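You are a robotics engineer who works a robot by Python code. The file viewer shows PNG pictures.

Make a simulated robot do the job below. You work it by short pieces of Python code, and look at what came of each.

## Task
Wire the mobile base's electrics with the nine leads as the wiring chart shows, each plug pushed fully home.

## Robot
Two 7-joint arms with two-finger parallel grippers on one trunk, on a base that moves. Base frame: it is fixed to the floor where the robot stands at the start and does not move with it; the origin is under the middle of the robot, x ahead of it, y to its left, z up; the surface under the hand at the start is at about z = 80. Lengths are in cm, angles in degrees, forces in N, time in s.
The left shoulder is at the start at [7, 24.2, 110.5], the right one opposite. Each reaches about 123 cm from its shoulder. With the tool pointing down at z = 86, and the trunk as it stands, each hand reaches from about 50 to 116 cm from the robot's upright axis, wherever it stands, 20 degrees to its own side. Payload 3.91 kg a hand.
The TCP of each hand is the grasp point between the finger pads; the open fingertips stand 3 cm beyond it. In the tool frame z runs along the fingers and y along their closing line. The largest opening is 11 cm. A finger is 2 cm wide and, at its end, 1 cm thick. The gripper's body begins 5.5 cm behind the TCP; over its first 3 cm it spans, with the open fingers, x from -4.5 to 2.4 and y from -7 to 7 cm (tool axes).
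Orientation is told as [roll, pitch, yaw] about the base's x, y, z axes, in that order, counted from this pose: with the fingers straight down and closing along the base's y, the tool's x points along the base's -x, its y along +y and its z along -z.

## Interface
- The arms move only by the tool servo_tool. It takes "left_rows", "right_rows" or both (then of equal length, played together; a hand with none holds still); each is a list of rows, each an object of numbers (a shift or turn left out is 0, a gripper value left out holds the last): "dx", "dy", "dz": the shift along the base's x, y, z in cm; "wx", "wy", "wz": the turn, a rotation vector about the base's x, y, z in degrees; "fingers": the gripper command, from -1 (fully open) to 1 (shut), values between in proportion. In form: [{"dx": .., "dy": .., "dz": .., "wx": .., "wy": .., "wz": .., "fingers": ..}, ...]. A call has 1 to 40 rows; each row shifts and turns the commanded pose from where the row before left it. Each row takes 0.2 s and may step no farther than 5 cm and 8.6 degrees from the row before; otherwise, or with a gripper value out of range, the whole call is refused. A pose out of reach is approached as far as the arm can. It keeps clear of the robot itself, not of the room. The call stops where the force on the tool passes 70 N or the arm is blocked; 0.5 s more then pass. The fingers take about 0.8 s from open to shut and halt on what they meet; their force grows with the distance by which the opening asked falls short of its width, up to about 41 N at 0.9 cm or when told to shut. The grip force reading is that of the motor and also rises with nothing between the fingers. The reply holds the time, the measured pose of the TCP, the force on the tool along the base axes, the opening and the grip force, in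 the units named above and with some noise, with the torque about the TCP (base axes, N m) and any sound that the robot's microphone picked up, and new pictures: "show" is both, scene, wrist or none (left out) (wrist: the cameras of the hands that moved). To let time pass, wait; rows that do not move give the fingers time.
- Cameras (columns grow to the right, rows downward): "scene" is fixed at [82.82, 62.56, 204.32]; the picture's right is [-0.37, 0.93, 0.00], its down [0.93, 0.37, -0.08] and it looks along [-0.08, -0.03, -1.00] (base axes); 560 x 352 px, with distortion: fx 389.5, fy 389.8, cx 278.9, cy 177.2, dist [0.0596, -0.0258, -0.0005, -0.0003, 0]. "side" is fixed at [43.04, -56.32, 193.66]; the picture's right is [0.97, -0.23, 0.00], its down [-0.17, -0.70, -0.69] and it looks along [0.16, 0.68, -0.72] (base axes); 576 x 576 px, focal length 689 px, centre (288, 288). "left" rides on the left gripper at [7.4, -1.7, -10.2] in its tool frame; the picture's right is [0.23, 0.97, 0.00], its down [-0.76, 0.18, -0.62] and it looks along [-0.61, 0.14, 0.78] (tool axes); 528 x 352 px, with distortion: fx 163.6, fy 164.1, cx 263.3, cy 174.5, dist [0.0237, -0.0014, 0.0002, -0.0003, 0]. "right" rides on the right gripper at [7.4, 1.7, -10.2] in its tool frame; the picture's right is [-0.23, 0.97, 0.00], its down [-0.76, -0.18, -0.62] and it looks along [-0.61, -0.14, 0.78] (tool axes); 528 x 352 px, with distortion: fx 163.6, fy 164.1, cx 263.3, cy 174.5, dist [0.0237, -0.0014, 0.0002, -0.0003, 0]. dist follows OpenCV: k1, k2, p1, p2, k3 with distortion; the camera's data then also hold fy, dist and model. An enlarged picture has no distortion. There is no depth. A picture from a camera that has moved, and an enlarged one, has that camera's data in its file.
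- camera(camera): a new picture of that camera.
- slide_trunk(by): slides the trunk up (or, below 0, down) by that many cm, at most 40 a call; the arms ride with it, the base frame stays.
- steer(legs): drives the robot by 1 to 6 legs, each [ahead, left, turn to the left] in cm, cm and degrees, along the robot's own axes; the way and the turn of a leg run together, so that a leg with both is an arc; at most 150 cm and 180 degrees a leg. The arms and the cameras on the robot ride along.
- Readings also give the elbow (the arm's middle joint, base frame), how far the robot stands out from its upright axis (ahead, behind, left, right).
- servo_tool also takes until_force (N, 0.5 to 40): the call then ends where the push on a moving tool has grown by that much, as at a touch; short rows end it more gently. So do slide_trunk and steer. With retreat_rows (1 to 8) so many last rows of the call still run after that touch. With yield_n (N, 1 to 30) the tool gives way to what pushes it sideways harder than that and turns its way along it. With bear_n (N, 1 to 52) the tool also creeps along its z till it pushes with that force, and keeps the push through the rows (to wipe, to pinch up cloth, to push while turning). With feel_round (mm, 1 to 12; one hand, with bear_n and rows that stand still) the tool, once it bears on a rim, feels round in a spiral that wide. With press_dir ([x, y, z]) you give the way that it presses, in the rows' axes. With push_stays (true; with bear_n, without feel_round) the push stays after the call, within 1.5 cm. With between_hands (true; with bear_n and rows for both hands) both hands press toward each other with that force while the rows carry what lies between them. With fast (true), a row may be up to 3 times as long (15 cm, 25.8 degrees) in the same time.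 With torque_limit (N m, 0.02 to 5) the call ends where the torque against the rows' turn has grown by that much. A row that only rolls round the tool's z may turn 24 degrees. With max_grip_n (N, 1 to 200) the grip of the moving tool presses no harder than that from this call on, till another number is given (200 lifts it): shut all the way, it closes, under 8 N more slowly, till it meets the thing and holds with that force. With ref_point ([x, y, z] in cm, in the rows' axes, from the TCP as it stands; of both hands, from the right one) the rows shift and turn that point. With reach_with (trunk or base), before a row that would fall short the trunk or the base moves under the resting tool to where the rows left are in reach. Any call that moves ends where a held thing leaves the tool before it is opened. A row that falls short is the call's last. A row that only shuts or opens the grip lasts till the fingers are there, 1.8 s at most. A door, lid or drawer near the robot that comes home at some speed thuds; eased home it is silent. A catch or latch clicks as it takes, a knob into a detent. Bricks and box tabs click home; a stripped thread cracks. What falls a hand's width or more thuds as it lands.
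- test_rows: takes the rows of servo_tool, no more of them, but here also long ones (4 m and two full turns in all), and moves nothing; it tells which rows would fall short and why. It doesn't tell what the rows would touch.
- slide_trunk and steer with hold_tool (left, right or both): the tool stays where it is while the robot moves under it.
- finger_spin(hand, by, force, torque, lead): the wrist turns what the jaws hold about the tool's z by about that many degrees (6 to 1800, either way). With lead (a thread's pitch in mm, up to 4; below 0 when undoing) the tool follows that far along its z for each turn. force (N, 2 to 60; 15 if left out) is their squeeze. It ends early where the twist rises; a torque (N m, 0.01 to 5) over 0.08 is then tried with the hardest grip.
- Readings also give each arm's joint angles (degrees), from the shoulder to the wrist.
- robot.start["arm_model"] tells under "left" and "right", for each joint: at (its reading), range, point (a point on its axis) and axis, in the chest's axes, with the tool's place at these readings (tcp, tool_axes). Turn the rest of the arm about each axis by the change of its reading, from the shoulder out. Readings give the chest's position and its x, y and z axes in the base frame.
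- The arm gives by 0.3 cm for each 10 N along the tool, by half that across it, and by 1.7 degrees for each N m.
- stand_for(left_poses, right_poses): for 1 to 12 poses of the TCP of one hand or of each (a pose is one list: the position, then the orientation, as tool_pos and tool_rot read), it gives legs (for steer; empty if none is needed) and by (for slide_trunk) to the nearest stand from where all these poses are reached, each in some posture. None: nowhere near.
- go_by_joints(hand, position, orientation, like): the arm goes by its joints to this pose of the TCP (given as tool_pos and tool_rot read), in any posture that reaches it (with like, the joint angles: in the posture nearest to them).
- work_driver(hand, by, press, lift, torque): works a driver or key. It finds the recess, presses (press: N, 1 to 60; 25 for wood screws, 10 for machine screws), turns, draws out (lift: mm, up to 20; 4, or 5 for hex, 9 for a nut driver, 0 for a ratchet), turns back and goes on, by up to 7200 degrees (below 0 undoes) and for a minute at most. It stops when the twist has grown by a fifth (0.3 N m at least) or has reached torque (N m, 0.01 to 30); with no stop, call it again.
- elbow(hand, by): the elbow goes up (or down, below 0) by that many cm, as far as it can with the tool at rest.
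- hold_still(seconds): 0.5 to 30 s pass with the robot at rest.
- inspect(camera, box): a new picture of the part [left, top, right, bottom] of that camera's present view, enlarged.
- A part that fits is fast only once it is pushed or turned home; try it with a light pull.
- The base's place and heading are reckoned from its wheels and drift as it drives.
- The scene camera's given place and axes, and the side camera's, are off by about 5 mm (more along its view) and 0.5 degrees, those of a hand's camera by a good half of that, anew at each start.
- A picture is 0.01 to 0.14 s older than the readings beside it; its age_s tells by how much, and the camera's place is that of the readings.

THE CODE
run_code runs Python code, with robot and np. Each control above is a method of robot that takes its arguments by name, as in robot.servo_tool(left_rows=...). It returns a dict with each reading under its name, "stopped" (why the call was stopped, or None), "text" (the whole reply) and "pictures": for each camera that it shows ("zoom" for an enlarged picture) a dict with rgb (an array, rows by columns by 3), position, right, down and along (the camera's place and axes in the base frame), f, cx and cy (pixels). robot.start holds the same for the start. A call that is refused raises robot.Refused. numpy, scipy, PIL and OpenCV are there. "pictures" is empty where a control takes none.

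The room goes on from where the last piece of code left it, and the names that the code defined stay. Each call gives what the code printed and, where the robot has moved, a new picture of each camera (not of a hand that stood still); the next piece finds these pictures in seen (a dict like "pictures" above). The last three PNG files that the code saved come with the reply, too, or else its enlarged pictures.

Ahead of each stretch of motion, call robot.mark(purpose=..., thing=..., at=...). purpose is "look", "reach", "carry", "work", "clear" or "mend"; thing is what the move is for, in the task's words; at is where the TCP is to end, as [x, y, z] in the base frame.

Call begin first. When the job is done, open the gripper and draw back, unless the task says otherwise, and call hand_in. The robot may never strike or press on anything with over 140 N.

Request:
begin()

```text
The code runs in /workdir/runs/start0.
clock: 0.0
left_tool_pos: [52.68, 74.22, 113.88]
left_tool_rot: [-0.1, 0.1, 0.1]
left_force: [0.3, -0.5, 0.9]
left_ft_torque: [-0.01, -0.02, 0.02]
left_gripper_width: 10.99
left_gripper_force: 0.0
left_joint angles: [29.5, 108.1, -18.7, 103.1, 108.0, -97.4, 6.8]
left_elbow: [2.4, 75.86, 125.77]
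right_tool_pos: [63.5, 8.67, 110.39]
right_tool_rot: [-0.1, 0.1, 0.0]
right_force: [-0.6, 0.3, -0.1]
right_ft_torque: [0.02, 0.03, 0.02]
right_gripper_width: 11.0
right_gripper_force: 0.0
right_joint angles: [86.9, 17.7, -64.6, 108.1, -85.4, 113.9, -89.4]
right_elbow: [59.5, -37.61, 109.22]
trunk travel left (down, up): [-55.0, 39.0]
robot x, y, heading: [0.36, 0.31, -0.1]
stands out: [70.2, 27.0, 84.9, 45.4]
chest position: [0.75, 0.48, 110.47]
chest axes: [[1.0, 0.0, -0.0073], [0.0, 1.0, -0.0047], [0.0073, 0.0047, 1.0]]
at 0 s; pictures: scene, right, left, side
```

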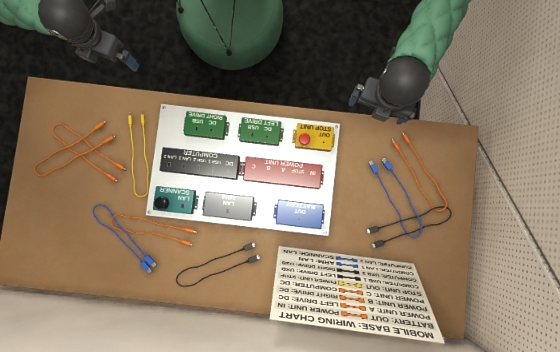

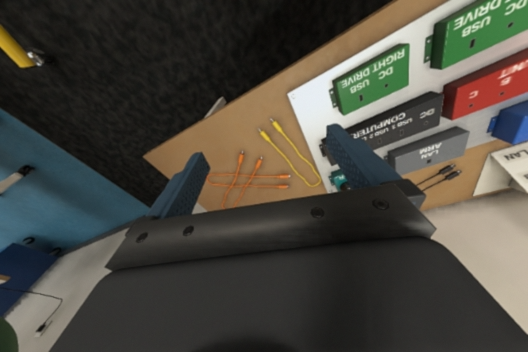

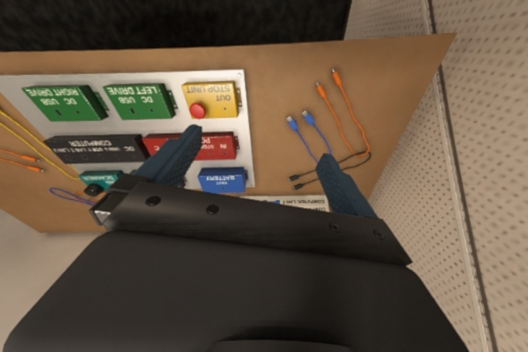

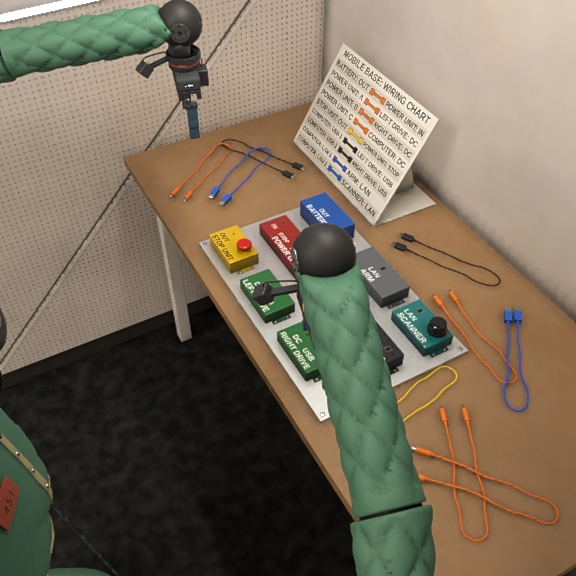

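```python
import json
from PIL import Image
print(robot.start.keys())
print(json.dumps(robot.start['arm_model'],default=str)[:4000])
def sv(r,name,key='zoom'):
    Image.fromarray(r['pictures'][key]['rgb']).save(name)
    p=r['pictures'][key]
    return p
r=robot.inspect(camera='side',box=[285,35,445,225]); p=sv(r,'chart.png'); print({k:v for k,v in p.items() if k!='rgb'}, p['rgb'].shape, r['text'])
r=robot.inspect(camera='scene',box=[140,95,345,240]); p=sv(r,'panel.png'); print({k:v for k,v in p.items() if k!='rgb'}, p['rgb'].shape)
r=robot.inspect(camera='scene',box=[265,240,455,350]); p=sv(r,'chart2.png')
```

```text
dict_keys(['stopped', 'text', 'clock', 'left_tool_pos', 'left_tool_rot', 'left_force', 'left_ft_torque', 'left_gripper_width', 'left_gripper_force', 'left_joint angles', 'left_elbow', 'right_tool_pos', 'right_tool_rot', 'right_force', 'right_ft_torque', 'right_gripper_width', 'right_gripper_force', 'right_joint angles', 'right_elbow', 'trunk travel left (down, up)', 'robot x, y, heading', 'stands out', 'chest position', 'chest axes', 'pictures', 'arm_model'])
{"left": {"at": [29.48, 108.13, -18.74, 103.06, 107.95, -97.38, 6.83], "range": [[-66.0, 170.0], [-23.0, 147.0], [-147.0, 147.0], [2.0, 144.0], [-164.0, 164.0], [-115.0, 115.0], [-172.0, 172.0]], "point": [[6.19, 15.07, 0.19], [6.19, 23.73, 0.23], [3.67, 39.13, 4.68], [1.41, 75.43, 15.83], [17.37, 77.05, 19.24], [50.74, 73.05, 24.01], [50.81, 73.09, 18.51]], "axis": [[0.0, -1.0, -0.0047], [0.8669, -0.0023, 0.4985], [0.1551, -0.9491, -0.2742], [0.1702, 0.299, -0.9389], [-0.983, 0.1181, -0.1406], [-0.118, -0.993, -0.0093], [-0.0133, -0.0078, 0.9999]], "slides": [false, false, false, false, false, false, false], "tcp": [50.99, 73.19, 5.01], "tool_axes": [[-0.9999, -0.0008, -0.0133], [-0.0009, 1.0, 0.0078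], [0.0133, 0.0078, -0.9999]]}, "right": {"at": [86.89, 17.69, -64.62, 108.07, -85.44, 113.94, -89.39], "range": [[-66.0, 170.0], [-23.0, 147.0], [-147.0, 147.0], [2.0, 144.0], [-164.0, 164.0], [-115.0, 115.0], [-172.0, 172.0]], "point": [[6.19, -16.1, 0.04], [6.19, -24.77, 0.0], [21.63, -29.69, -0.74], [58.75, -38.0, -0.93], [62.2, -23.53, 5.99], [61.68, 7.38, 20.0], [61.75, 7.42, 14.5]], "axis": [[0.0, -1.0, -0.0047], [-0.0469, 0.0047, -0.9989], [0.9517, -0.3036, -0.0461], [-0.0877, -0.4126, 0.9067], [-0.0154, 0.9106, 0.413], [-0.9998, -0.0106, -0.0139], [0.0138, 0.0081, -0.9999]], "slides": [false, false, false, false, false, false, false], "tcp": [61.94, 7.53, 1.01], "tool_axes": [[-0.9999, 0.0001, -0.0138], [0.0, 1.0, 0.0081], [0.0138, 0.0081, -0.9999]]}}
{'position': array([ 43.04, -56.32, 193.66]), 'right': array([ 0.9727, -0.232 ,  0.    ]), 'down': array([-0.167 , -0.7   , -0.6943]), 'along': array([ 0.1611,  0.6754, -0.7197]), 'f': 2089.5, 'cx': 54.6, 'cy': 767.0, 'age_s': 0.094} (576, 576, 3) 3.03 times; it has an f, cx and cy of its own
{'position': array([ 82.82,  62.56, 204.32]), 'right': array([-0.3667,  0.9303,  0.    ]), 'down': array([ 0.9271,  0.3654, -0.0834]), 'along': array([-0.0776, -0.0306, -0.9965]), 'f': 943.8, 'cx': 367.1, 'cy': 198.1, 'age_s': 0.092} (350, 560, 3)
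at 0 s; pictures: chart.png, panel.png, chart2.png
```

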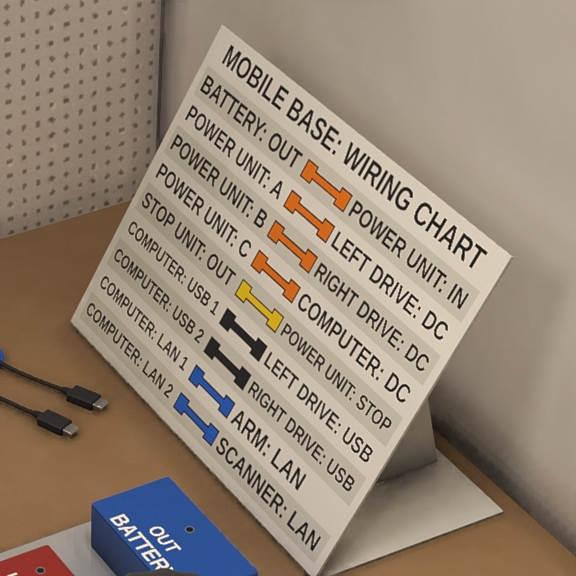

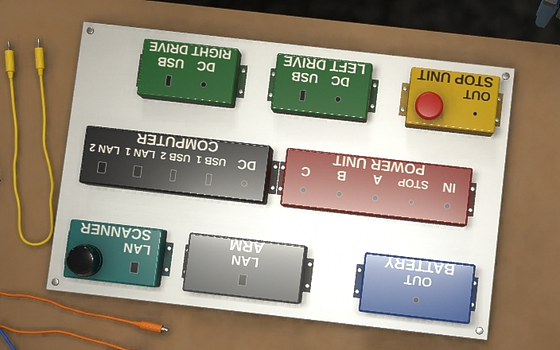

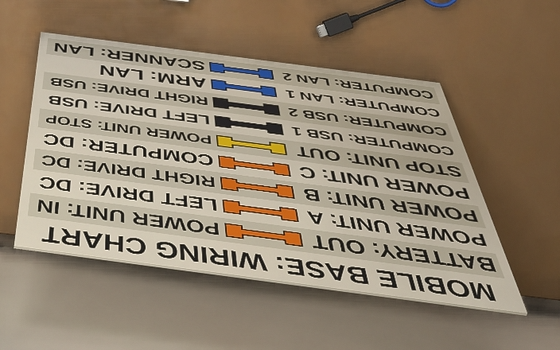

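```python
def zoom(cam,box,name,scale=1):
    r=robot.inspect(camera=cam,box=[int(b) for b in box]); p=r['pictures']['zoom']
    im=Image.fromarray(p['rgb'])
    if scale!=1: im=im.resize((int(im.width*scale),int(im.height*scale)),Image.LANCZOS)
    im.save(name); return p
Z={}
Z['a']=zoom('scene',[25,105,165,205],'a.png',2)
Z['b']=zoom('scene',[85,195,265,295],'b.png',2)
Z['c']=zoom('scene',[335,120,485,260],'c.png',2)
```

```text
at 0 s; pictures: a.png, b.png, c.png
```

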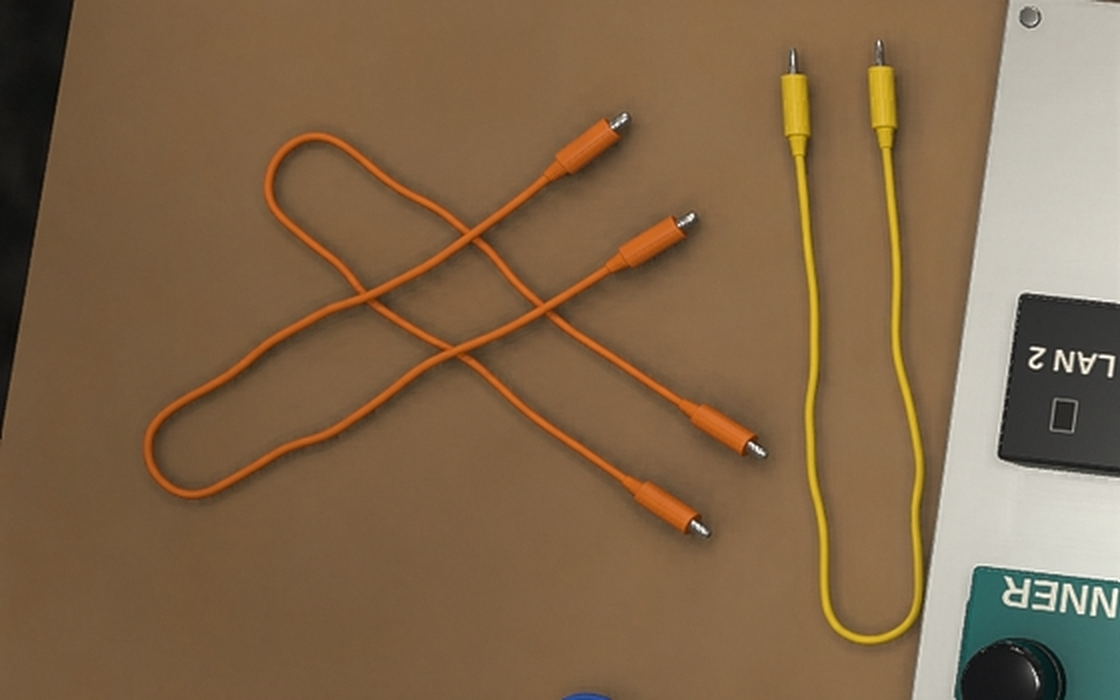

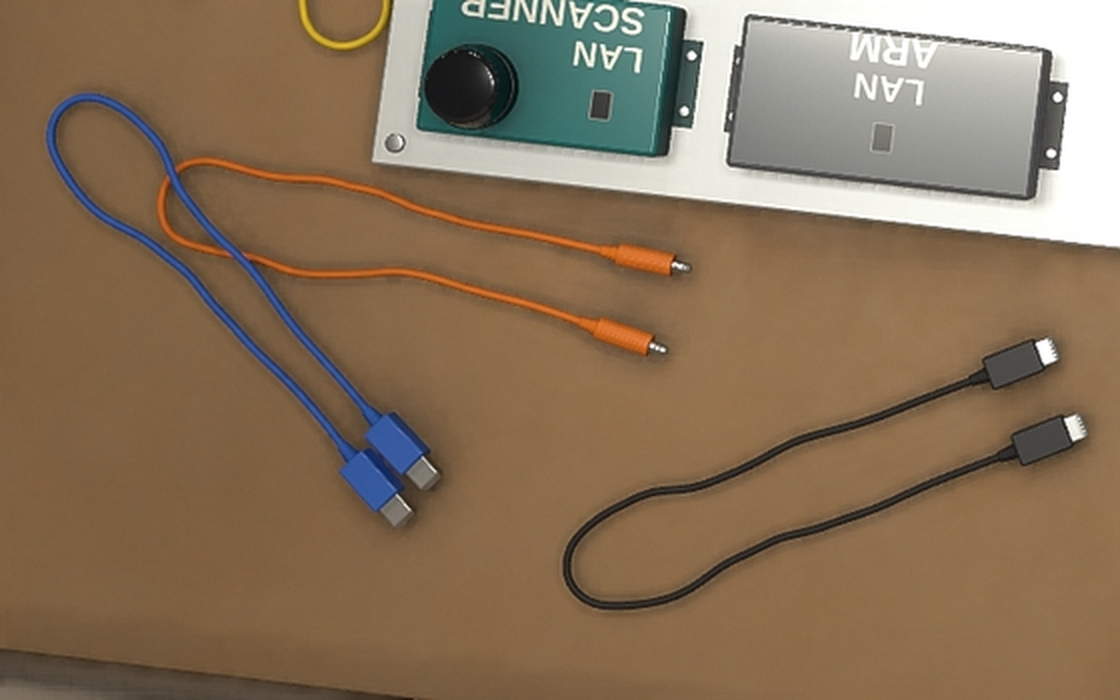

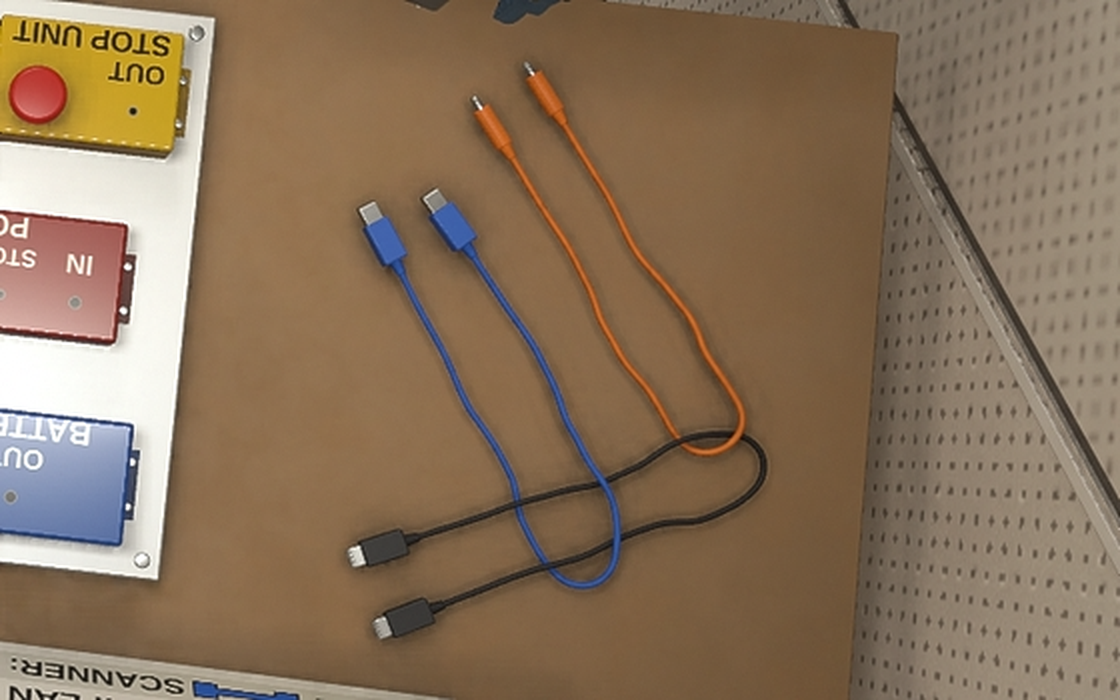

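```python
import cv2
from scipy.spatial.transform import Rotation as Rot
S0=robot.start['pictures']
for k,v in S0.items(): print(k,{kk:vv for kk,vv in v.items() if kk!='rgb'})
def camR(p): return np.array([p['right'],p['down'],p['along']],float)
def ray(p,u,v):
    fy=p.get('fy',p['f'])
    if p.get('dist') is not None:
        K=np.array([[p['f'],0,p['cx']],[0,fy,p['cy']],[0,0,1]],float)
        x,y=cv2.undistortPoints(np.array([[[u,v]]],float),K,np.array(p['dist'],float))[0,0]
    else: x,y=(u-p['cx'])/p['f'],(v-p['cy'])/fy
    d=camR(p).T@np.array([x,y,1.]); return np.array(p['position'],float),d/np.linalg.norm(d)
def onz(p,u,v,z):
    o,d=ray(p,u,v); return o+d*(z-o[2])/d[2]
def proj(p,X):
    X=np.atleast_2d(np.array(X,float)); c=(X-np.array(p['position']))@camR(p).T
    x=c[:,0]/c[:,2]; y=c[:,1]/c[:,2]; fy=p.get('fy',p['f'])
    if p.get('dist') is not None:
        k1,k2,p1,p2,k3=p['dist']; r2=x*x+y*y; g=1+k1*r2+k2*r2*r2+k3*r2**3
        x,y=x*g+2*p1*x*y+p2*(r2+2*x*x), y*g+p1*(r2+2*y*y)+2*p2*x*y
    return np.stack([p['f']*x+p['cx'],fy*y+p['cy']],1)
def tri(rays):
    A=np.zeros((3,3));b=np.zeros(3)
    for o,d in rays:
        M=np.eye(3)-np.outer(d,d);A+=M;b+=M@o
    X=np.linalg.solve(A,b)
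    return X,[float(np.linalg.norm(np.cross(X-o,d))) for o,d in rays]
Z['p1']=zoom('side',[190,180,370,360],'a.png',2)
Z['p2']=zoom('side',[330,220,540,430],'b.png',2)
Z['p3']=zoom('side',[155,100,315,260],'c.png',2)
```

```text
scene {'position': array([ 82.82,  62.56, 204.32]), 'right': array([-0.3667,  0.9303,  0.    ]), 'down': array([ 0.9271,  0.3654, -0.0834]), 'along': array([-0.0776, -0.0306, -0.9965]), 'f': 389.5, 'cx': 278.9, 'cy': 177.2, 'fy': 389.8, 'dist': array([ 0.0596, -0.0258, -0.0005, -0.0003,  0.    ]), 'model': 'radial', 'age_s': 0.092}
right {'position': array([ 56.22,  10.39, 120.59]), 'right': array([ 0.2251,  0.9743, -0.0013]), 'down': array([ 0.7626, -0.1753,  0.6227]), 'along': array([ 0.6065, -0.1411, -0.7825]), 'f': 163.6, 'cx': 263.3, 'cy': 174.5, 'fy': 164.1, 'dist': array([ 0.0237, -0.0014,  0.0002, -0.0003,  0.    ]), 'model': 'radial', 'age_s': 0.114}
left {'position': array([ 45.35,  72.44, 124.23]), 'right': array([-2.293e-01,  9.734e-01, -5.000e-04]), 'down': array([0.7613, 0.1797, 0.623 ]), 'along': array([ 0.6065,  0.1424, -0.7822]), 'f': 163.6, 'cx': 263.3, 'cy': 174.5, 'fy': 164.1, 'dist': array([ 0.0237, -0.0014,  0.0002, -0.0003,  0.    ]), 'model': 'radial', 'age_s': 0.118}
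side {'position': array([ 43.04, -56.32, 193.66]), 'right': array([ 0.9727, -0.232 ,  0.    ]), 'down': array([-0.167 , -0.7   , -0.6943]), 'along': array([ 0.1611,  0.6754, -0.7197]), 'f': 689.3, 'cx': 288.0, 'cy': 288.0, 'age_s': 0.094}
at 0 s; pictures: a.png, b.png, c.png
```

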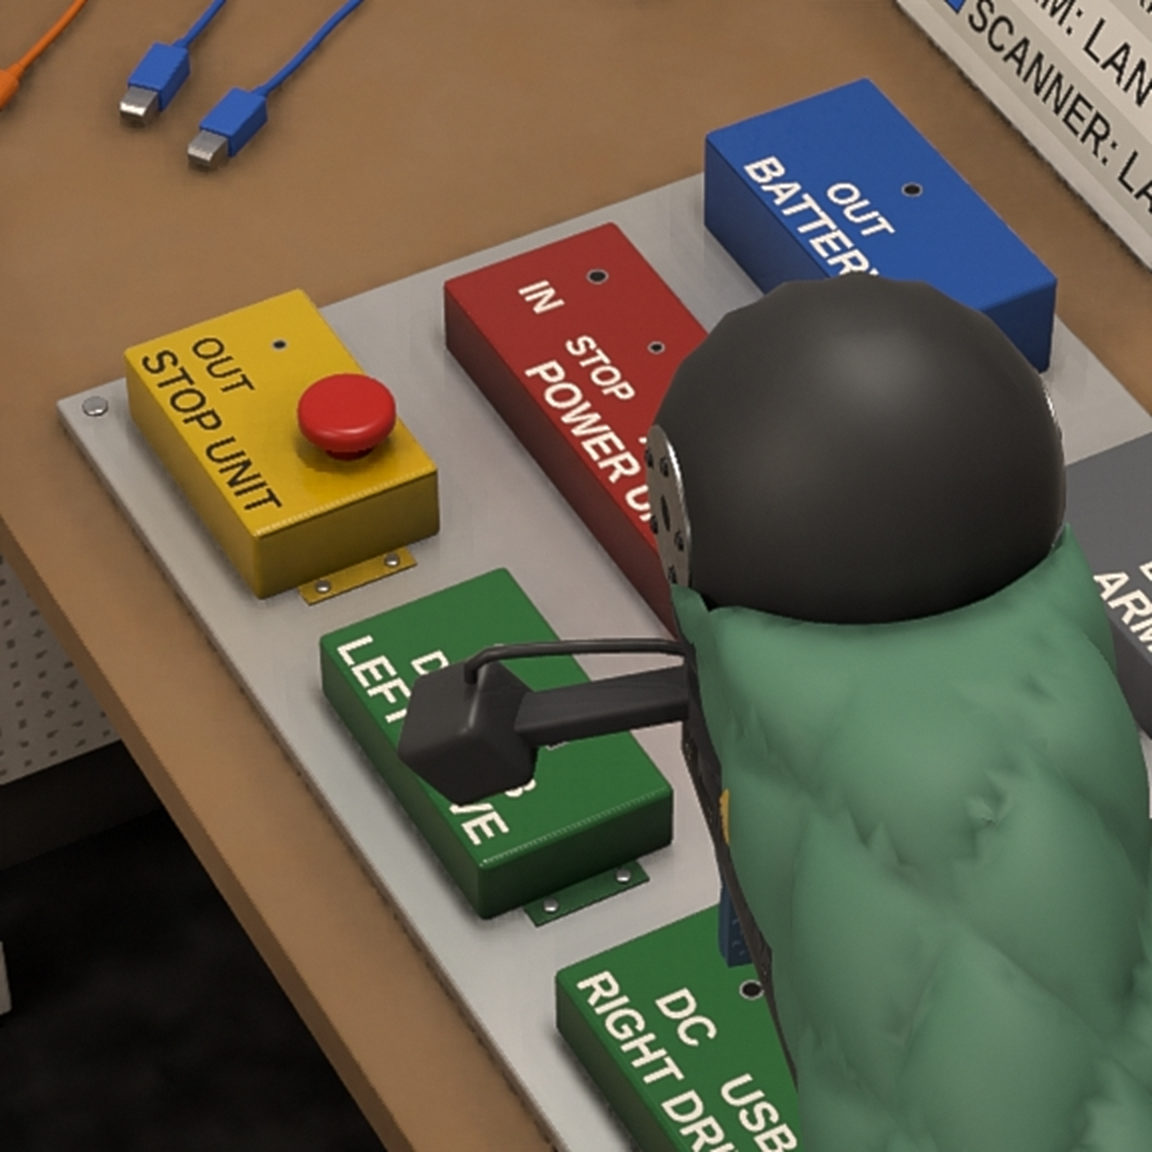

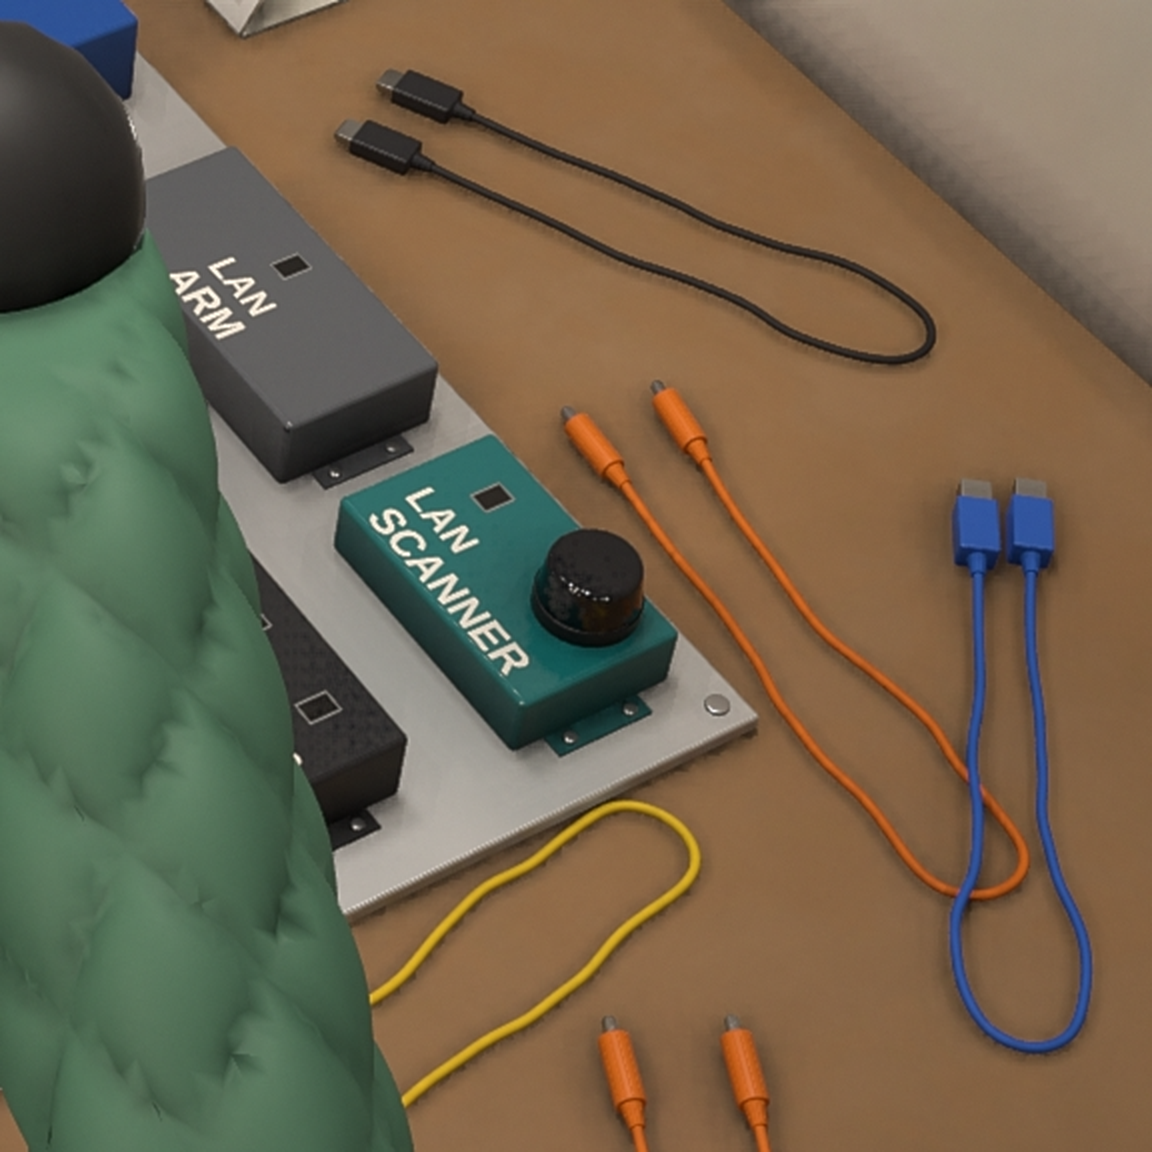

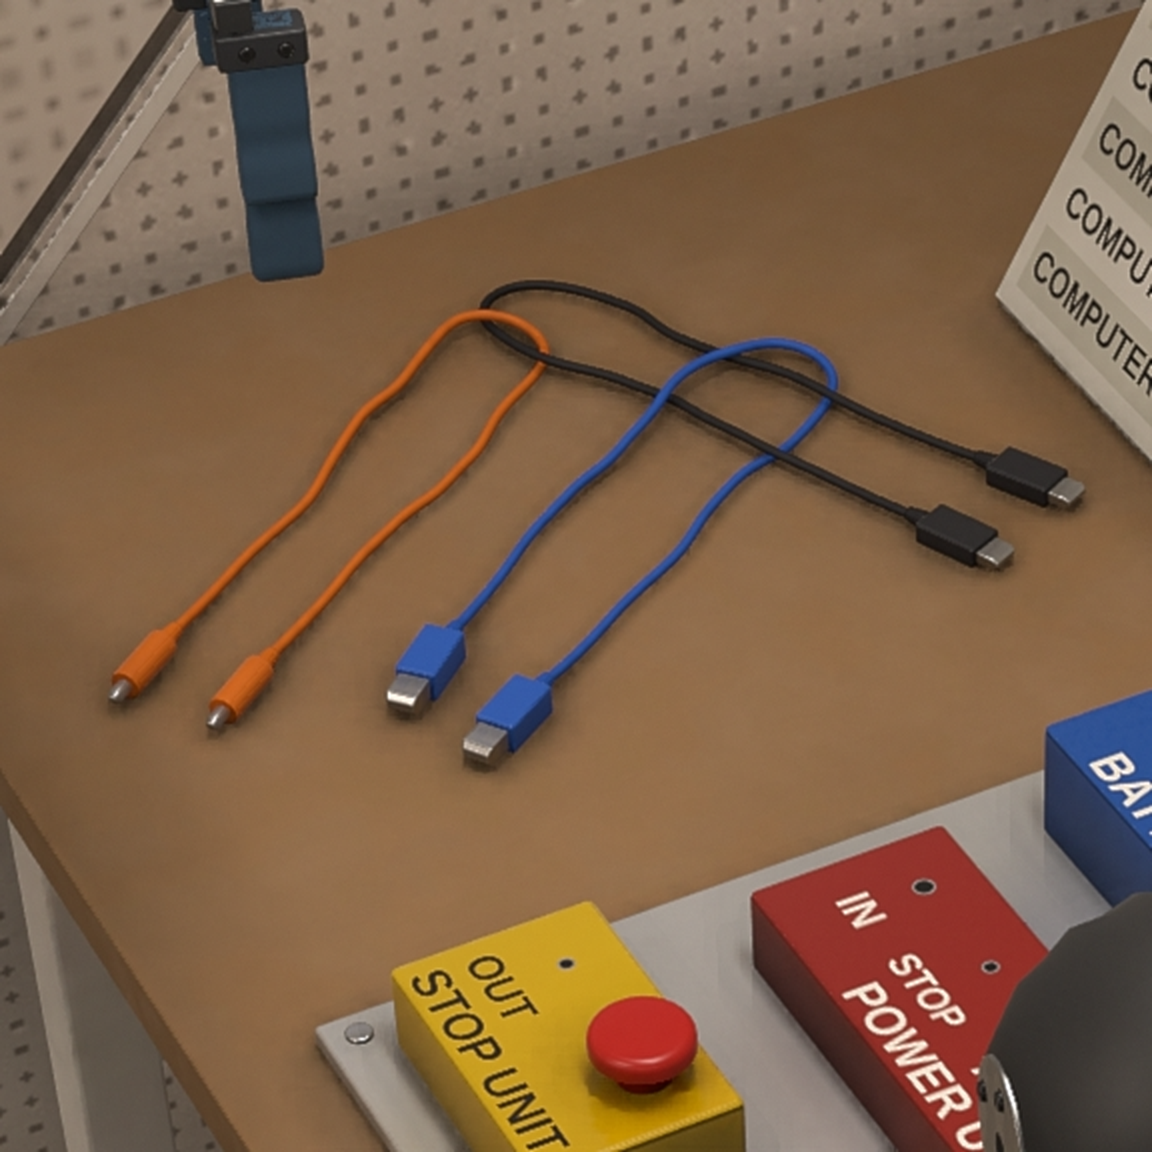

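```python
Z['s1']=zoom('scene',[245,112,340,172],'a.png',2)
Z['s2']=zoom('scene',[152,105,247,165],'b.png',2)
Z['s3']=zoom('scene',[145,150,240,220],'c.png',2)
for k in ['s1','s2','s3']: print(Z[k]['rgb'].shape,Z[k]['f'])
```

```text
(350, 560, 3) 2278.4
(350, 560, 3) 2278.4
(350, 560, 3) 1951.1
at 0 s; pictures: a.png, b.png, c.png
```

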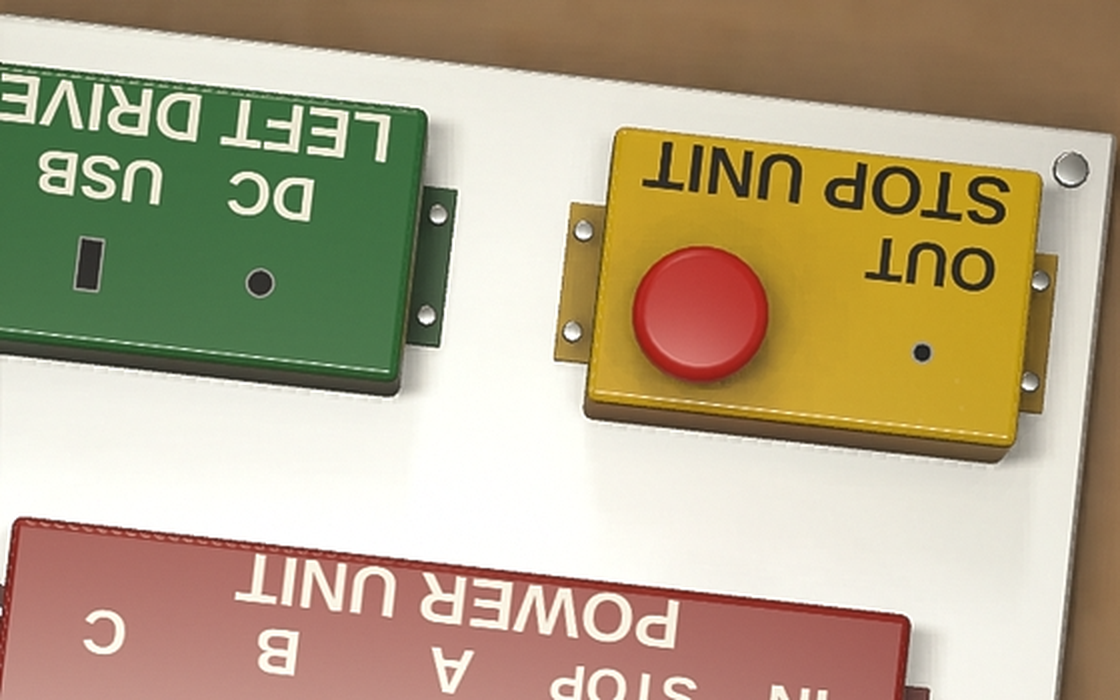

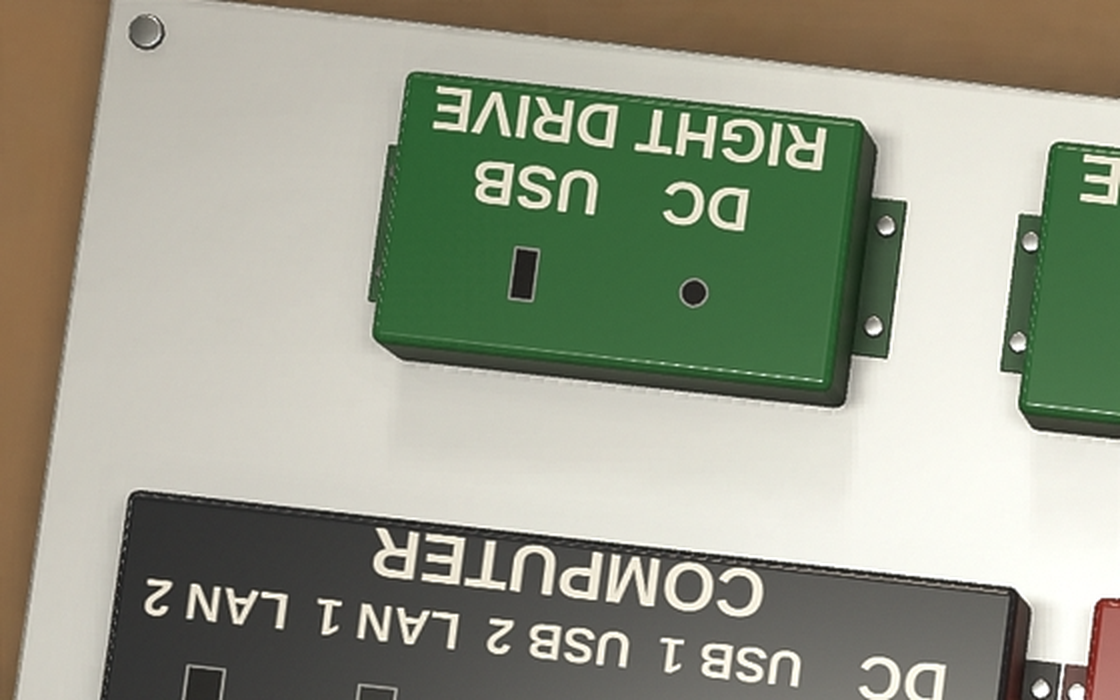

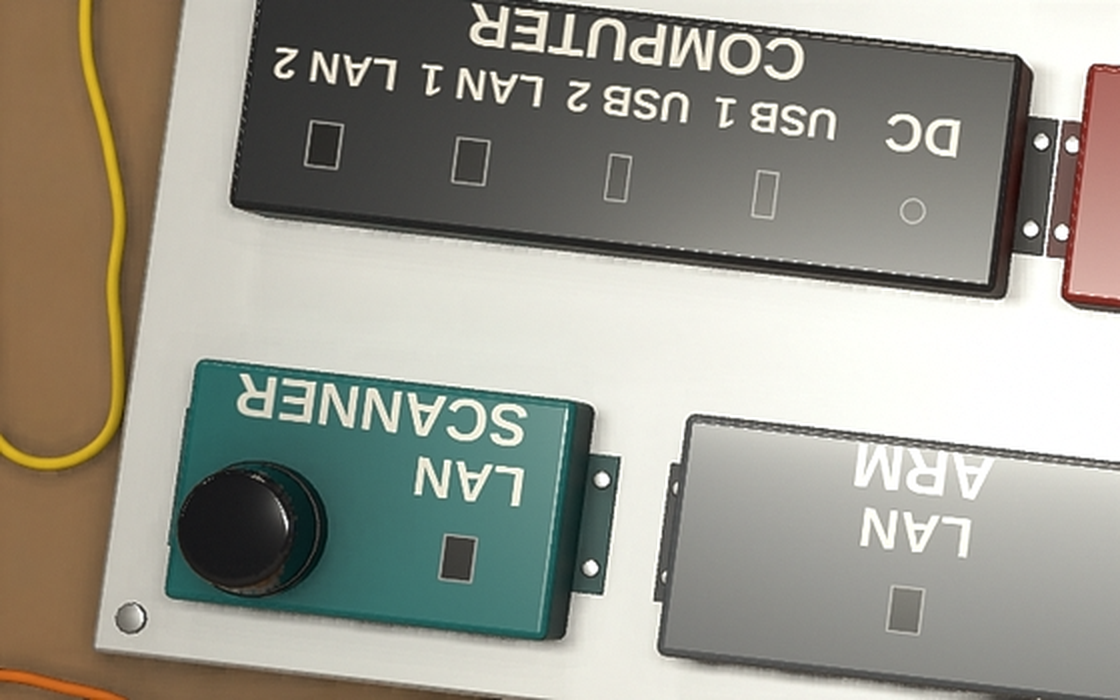

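```python
Z['s4']=zoom('scene',[238,160,333,235],'a.png',2)
Z['l0']=zoom('left',[130,60,270,200],'b.png',2)
Z['r0']=zoom('right',[320,0,528,170],'c.png',2)
```

```text
at 0 s; pictures: a.png, b.png, c.png
```

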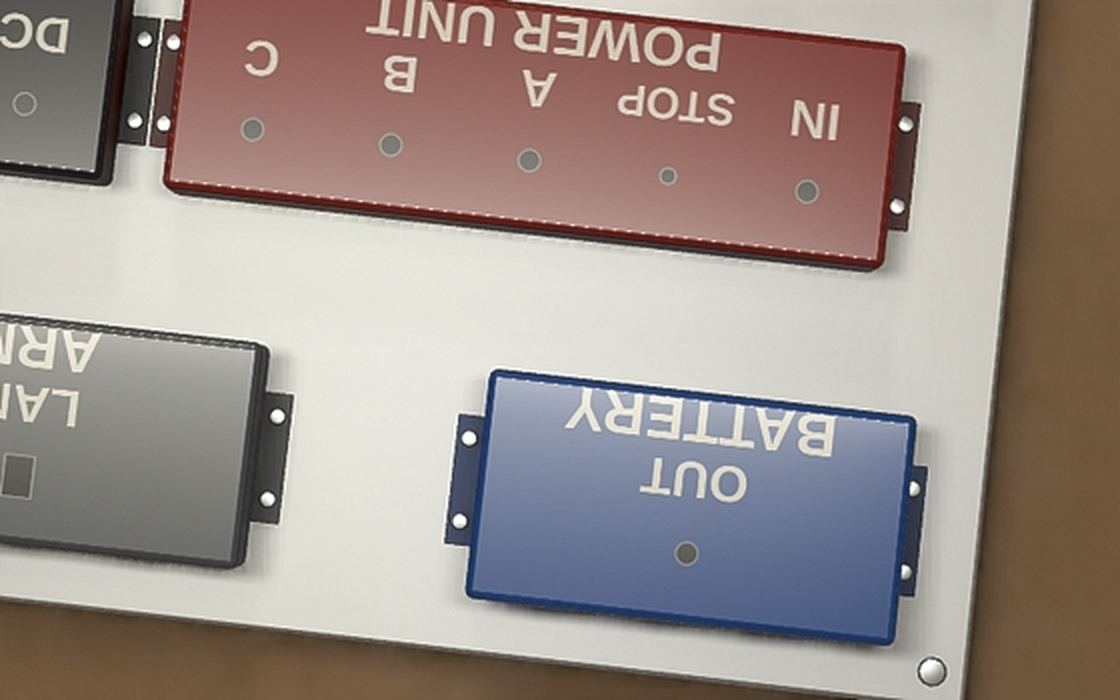

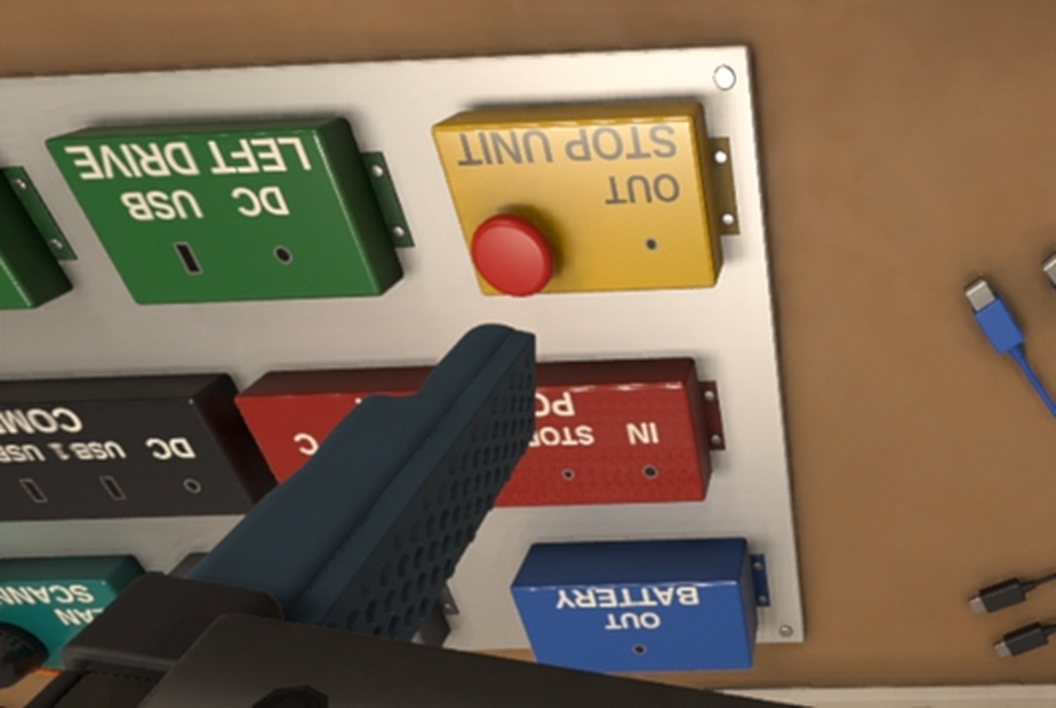

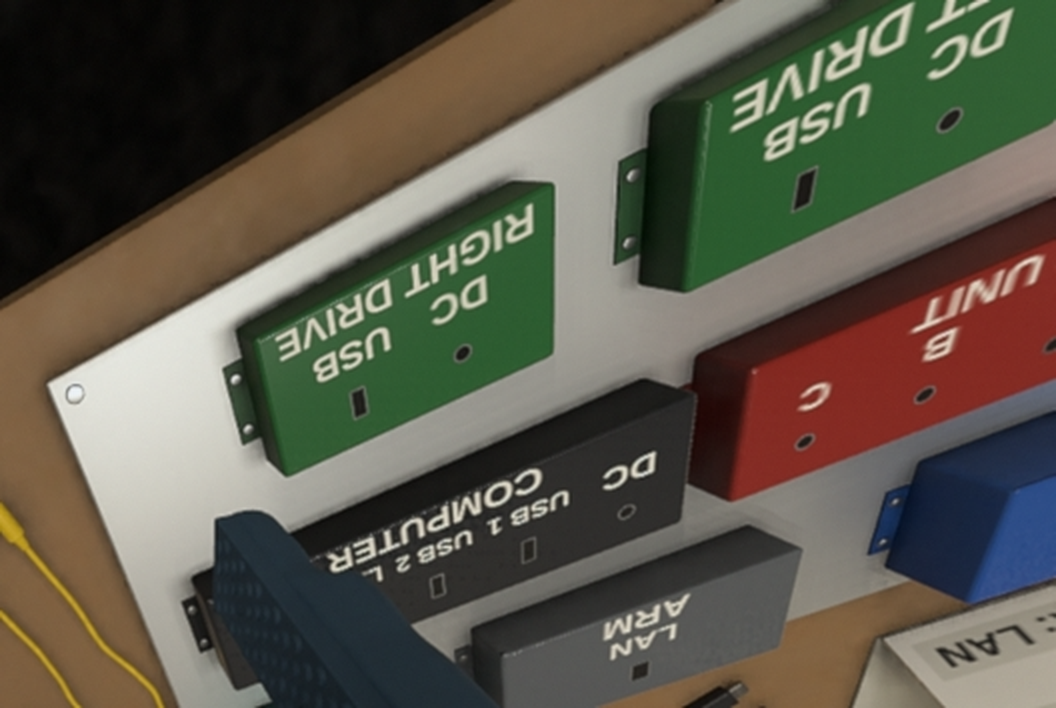

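```python
OBS=[]  # (point name, picture key, u, v) in the original zoom pixels (edge-origin coords /2)
def ob(k,d,s=2):
    for n,(u,v) in d.items(): OBS.append((n,k,u/s,v/s))
ob('s1',dict(LD_USB=(88.5,264.5),LD_DC=(260,283),SU_OUT=(922,353),scrNL=(1070.5,169),btn=(700,313)))
ob('s2',dict(RD_USB=(523.5,274.5),RD_DC=(693.5,292.5),scrNR=(146,31.5)))
ob('s3',dict(C_LAN2=(323.5,145),C_LAN1=(471,161.5),C_USB2=(618,178),C_USB1=(765.5,194.5),C_DC=(912.5,211),SC_LAN=(458.5,559),ARM_LAN=(905.5,610),scrFR=(131,617.5)))
ob('s4',dict(C_DC=(24.5,103.5),P_C=(252.5,129.5),P_B=(390.5,145),P_A=(529,160.5),P_STOP=(668,176),P_IN=(806.5,191.5),B_OUT=(686.5,553.5),ARM_LAN=(17.5,476.5),scrFL=(931.5,671)))
ob('l0',dict(LD_USB=(188,258.5),LD_DC=(283,255),SU_OUT=(651,244),scrNL=(724,77),P_IN=(650,471.5),P_STOP=(568,474),C_DC=(192.5,485.5),C_USB1=(112.5,488),C_USB2=(35.5,490),B_OUT=(639,649),scrFL=(786,630.5)))
ob('r0',dict(LD_USB=(805,189.5),LD_DC=(949.5,120),RD_USB=(360,403),RD_DC=(462.5,353),scrNR=(75,393.5),P_C=(805,442),P_B=(924.5,395),C_DC=(626.5,512),C_USB1=(529,550),C_USB2=(437,586),ARM_LAN=(640.5,671)))
ob('p1',dict(SU_OUT=(279.5,344.5),P_IN=(597.5,276),P_STOP=(656.5,347.5),B_OUT=(912,189.5),RD_DC=(751,989.5),scrNL=(95,406)))
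ob('p2',dict(ARM_LAN=(291.5,266),SC_LAN=(492.5,497),C_LAN2=(318,708),scrFR=(717,704)))
ob('p3',dict(SU_OUT=(566.5,963.5),P_IN=(923.5,886.5),P_STOP=(990.5,967),scrNL=(358.5,1033)))
# plug tips
ob('c',dict(oL1=(529,66),oL2=(476,99),bL1=(431,192),bL2=(366,204),kL1=(350,557),kL2=(376,629)))
ob('p3',dict(oL1=(115,697),oL2=(214,724),bL1=(404,703),bL2=(480,755),kL1=(1006,557),kL2=(1077,495)))
ob('b',dict(oF1=(690,268),oF2=(667,349),kF1=(1056,348),kF2=(1086,425),bR1=(432,481),bR2=(404,519)))
ob('p2',dict(oF1=(566,409),oF2=(656,384),kF1=(338,130),kF2=(381,80),bR1=(1030,484),bR2=(975,485)))
names=sorted(set(o[0] for o in OBS))
for n in names:
    rs=[ray(Z[k],u,v) for (m,k,u,v) in OBS if m==n]
    ks=[k for (m,k,u,v) in OBS if m==n]
    if len(rs)>1:
        X,e=tri(rs); print(n,X.round(2),ks,np.round(e,2))
    else: print(n,'single')
```

```text
ARM_LAN [89.48 47.66 83.97] ['s3', 's4', 'r0', 'p2'] [0.61 0.59 0.66 0.57]
B_OUT [83.6  68.55 85.82] ['s4', 'l0', 'p1'] [0.8  0.51 0.43]
C_DC [77.8  43.13 84.38] ['s3', 's4', 'l0', 'r0'] [0.56 0.56 0.46 0.83]
C_LAN1 single
C_LAN2 [82.86 25.43 83.72] ['s3', 'p2'] [0.64 0.64]
C_USB1 [79.13 38.5  84.34] ['s3', 'l0', 'r0'] [0.8  0.31 0.6 ]
C_USB2 [80.36 34.07 84.24] ['s3', 'l0', 'r0'] [0.79 0.26 0.63]
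LD_DC [63.42 50.   83.95] ['s1', 'l0', 'r0'] [0.84 0.48 0.54]
LD_USB [64.63 45.57 83.92] ['s1', 'l0', 'r0'] [0.82 0.44 0.56]
P_A single
P_B [74.79 55.09 83.81] ['s4', 'r0'] [0.58 0.58]
P_C [76.  50.6 83.8] ['s4', 'r0'] [0.6 0.6]
P_IN [71.24 67.93 84.44] ['s4', 'l0', 'p1', 'p3'] [0.95 0.52 0.3  0.28]
P_STOP [72.45 63.5  84.41] ['s4', 'l0', 'p1', 'p3'] [0.95 0.49 0.31 0.31]
RD_DC [68.14 33.24 83.2 ] ['s2', 'r0', 'p1'] [0.84 0.48 0.41]
RD_USB [69.17 28.77 83.19] ['s2', 'r0'] [0.67 0.67]
SC_LAN [93.19 34.19 83.3 ] ['s3', 'p2'] [0.63 0.63]
SU_OUT [58.88 66.94 84.44] ['s1', 'l0', 'p1', 'p3'] [1.02 0.57 0.29 0.29]
bL1 [55.91 87.38 80.07] ['c', 'p3'] [0.66 0.66]
bL2 [58.13 83.8  80.04] ['c', 'p3'] [0.63 0.63]
bR1 [114.76  32.36  80.29] ['b', 'p2'] [1.74 1.74]
bR2 [114.95  32.66  80.19] ['b', 'p2'] [0.4 0.4]
btn single
kF1 [96.16 59.35 79.86] ['b', 'p2'] [0.5 0.5]
kF2 [99.18 62.15 79.78] ['b', 'p2'] [0.52 0.52]
kL1 [79.43 90.71 79.99] ['c', 'p3'] [0.55 0.55]
kL2 [83.01 93.81 80.02] ['c', 'p3'] [0.52 0.52]
oF1 [99.34 40.73 80.1 ] ['b', 'p2'] [0.67 0.67]
oF2 [103.49  41.19  80.1 ] ['b', 'p2'] [0.68 0.68]
oL1 [45.79 90.5  79.81] ['c', 'p3'] [0.58 0.58]
oL2 [49.09 88.05 79.85] ['c', 'p3'] [0.6 0.6]
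scrFL [83.87 77.87 81.64] ['s4', 'l0'] [0.66 0.66]
scrFR [98.99 24.53 80.34] ['s3', 'p2'] [0.69 0.69]
scrNL [51.98 69.01 80.98] ['s1', 'l0', 'p1', 'p3'] [1.1  0.65 0.28 0.28]
scrNR [66.33 15.44 80.17] ['s2', 'r0'] [0.74 0.74]
at 0 s; pictures: none, as the robot has not moved
```

```python
Z['x1']=zoom('side',[205,120,300,215],'a.png',2)
Z['x2']=zoom('side',[405,400,520,515],'b.png',2)
Z['x3']=zoom('left',[300,120,390,200],'c.png',2)
```

```text
at 0 s; pictures: a.png, b.png, c.png
```

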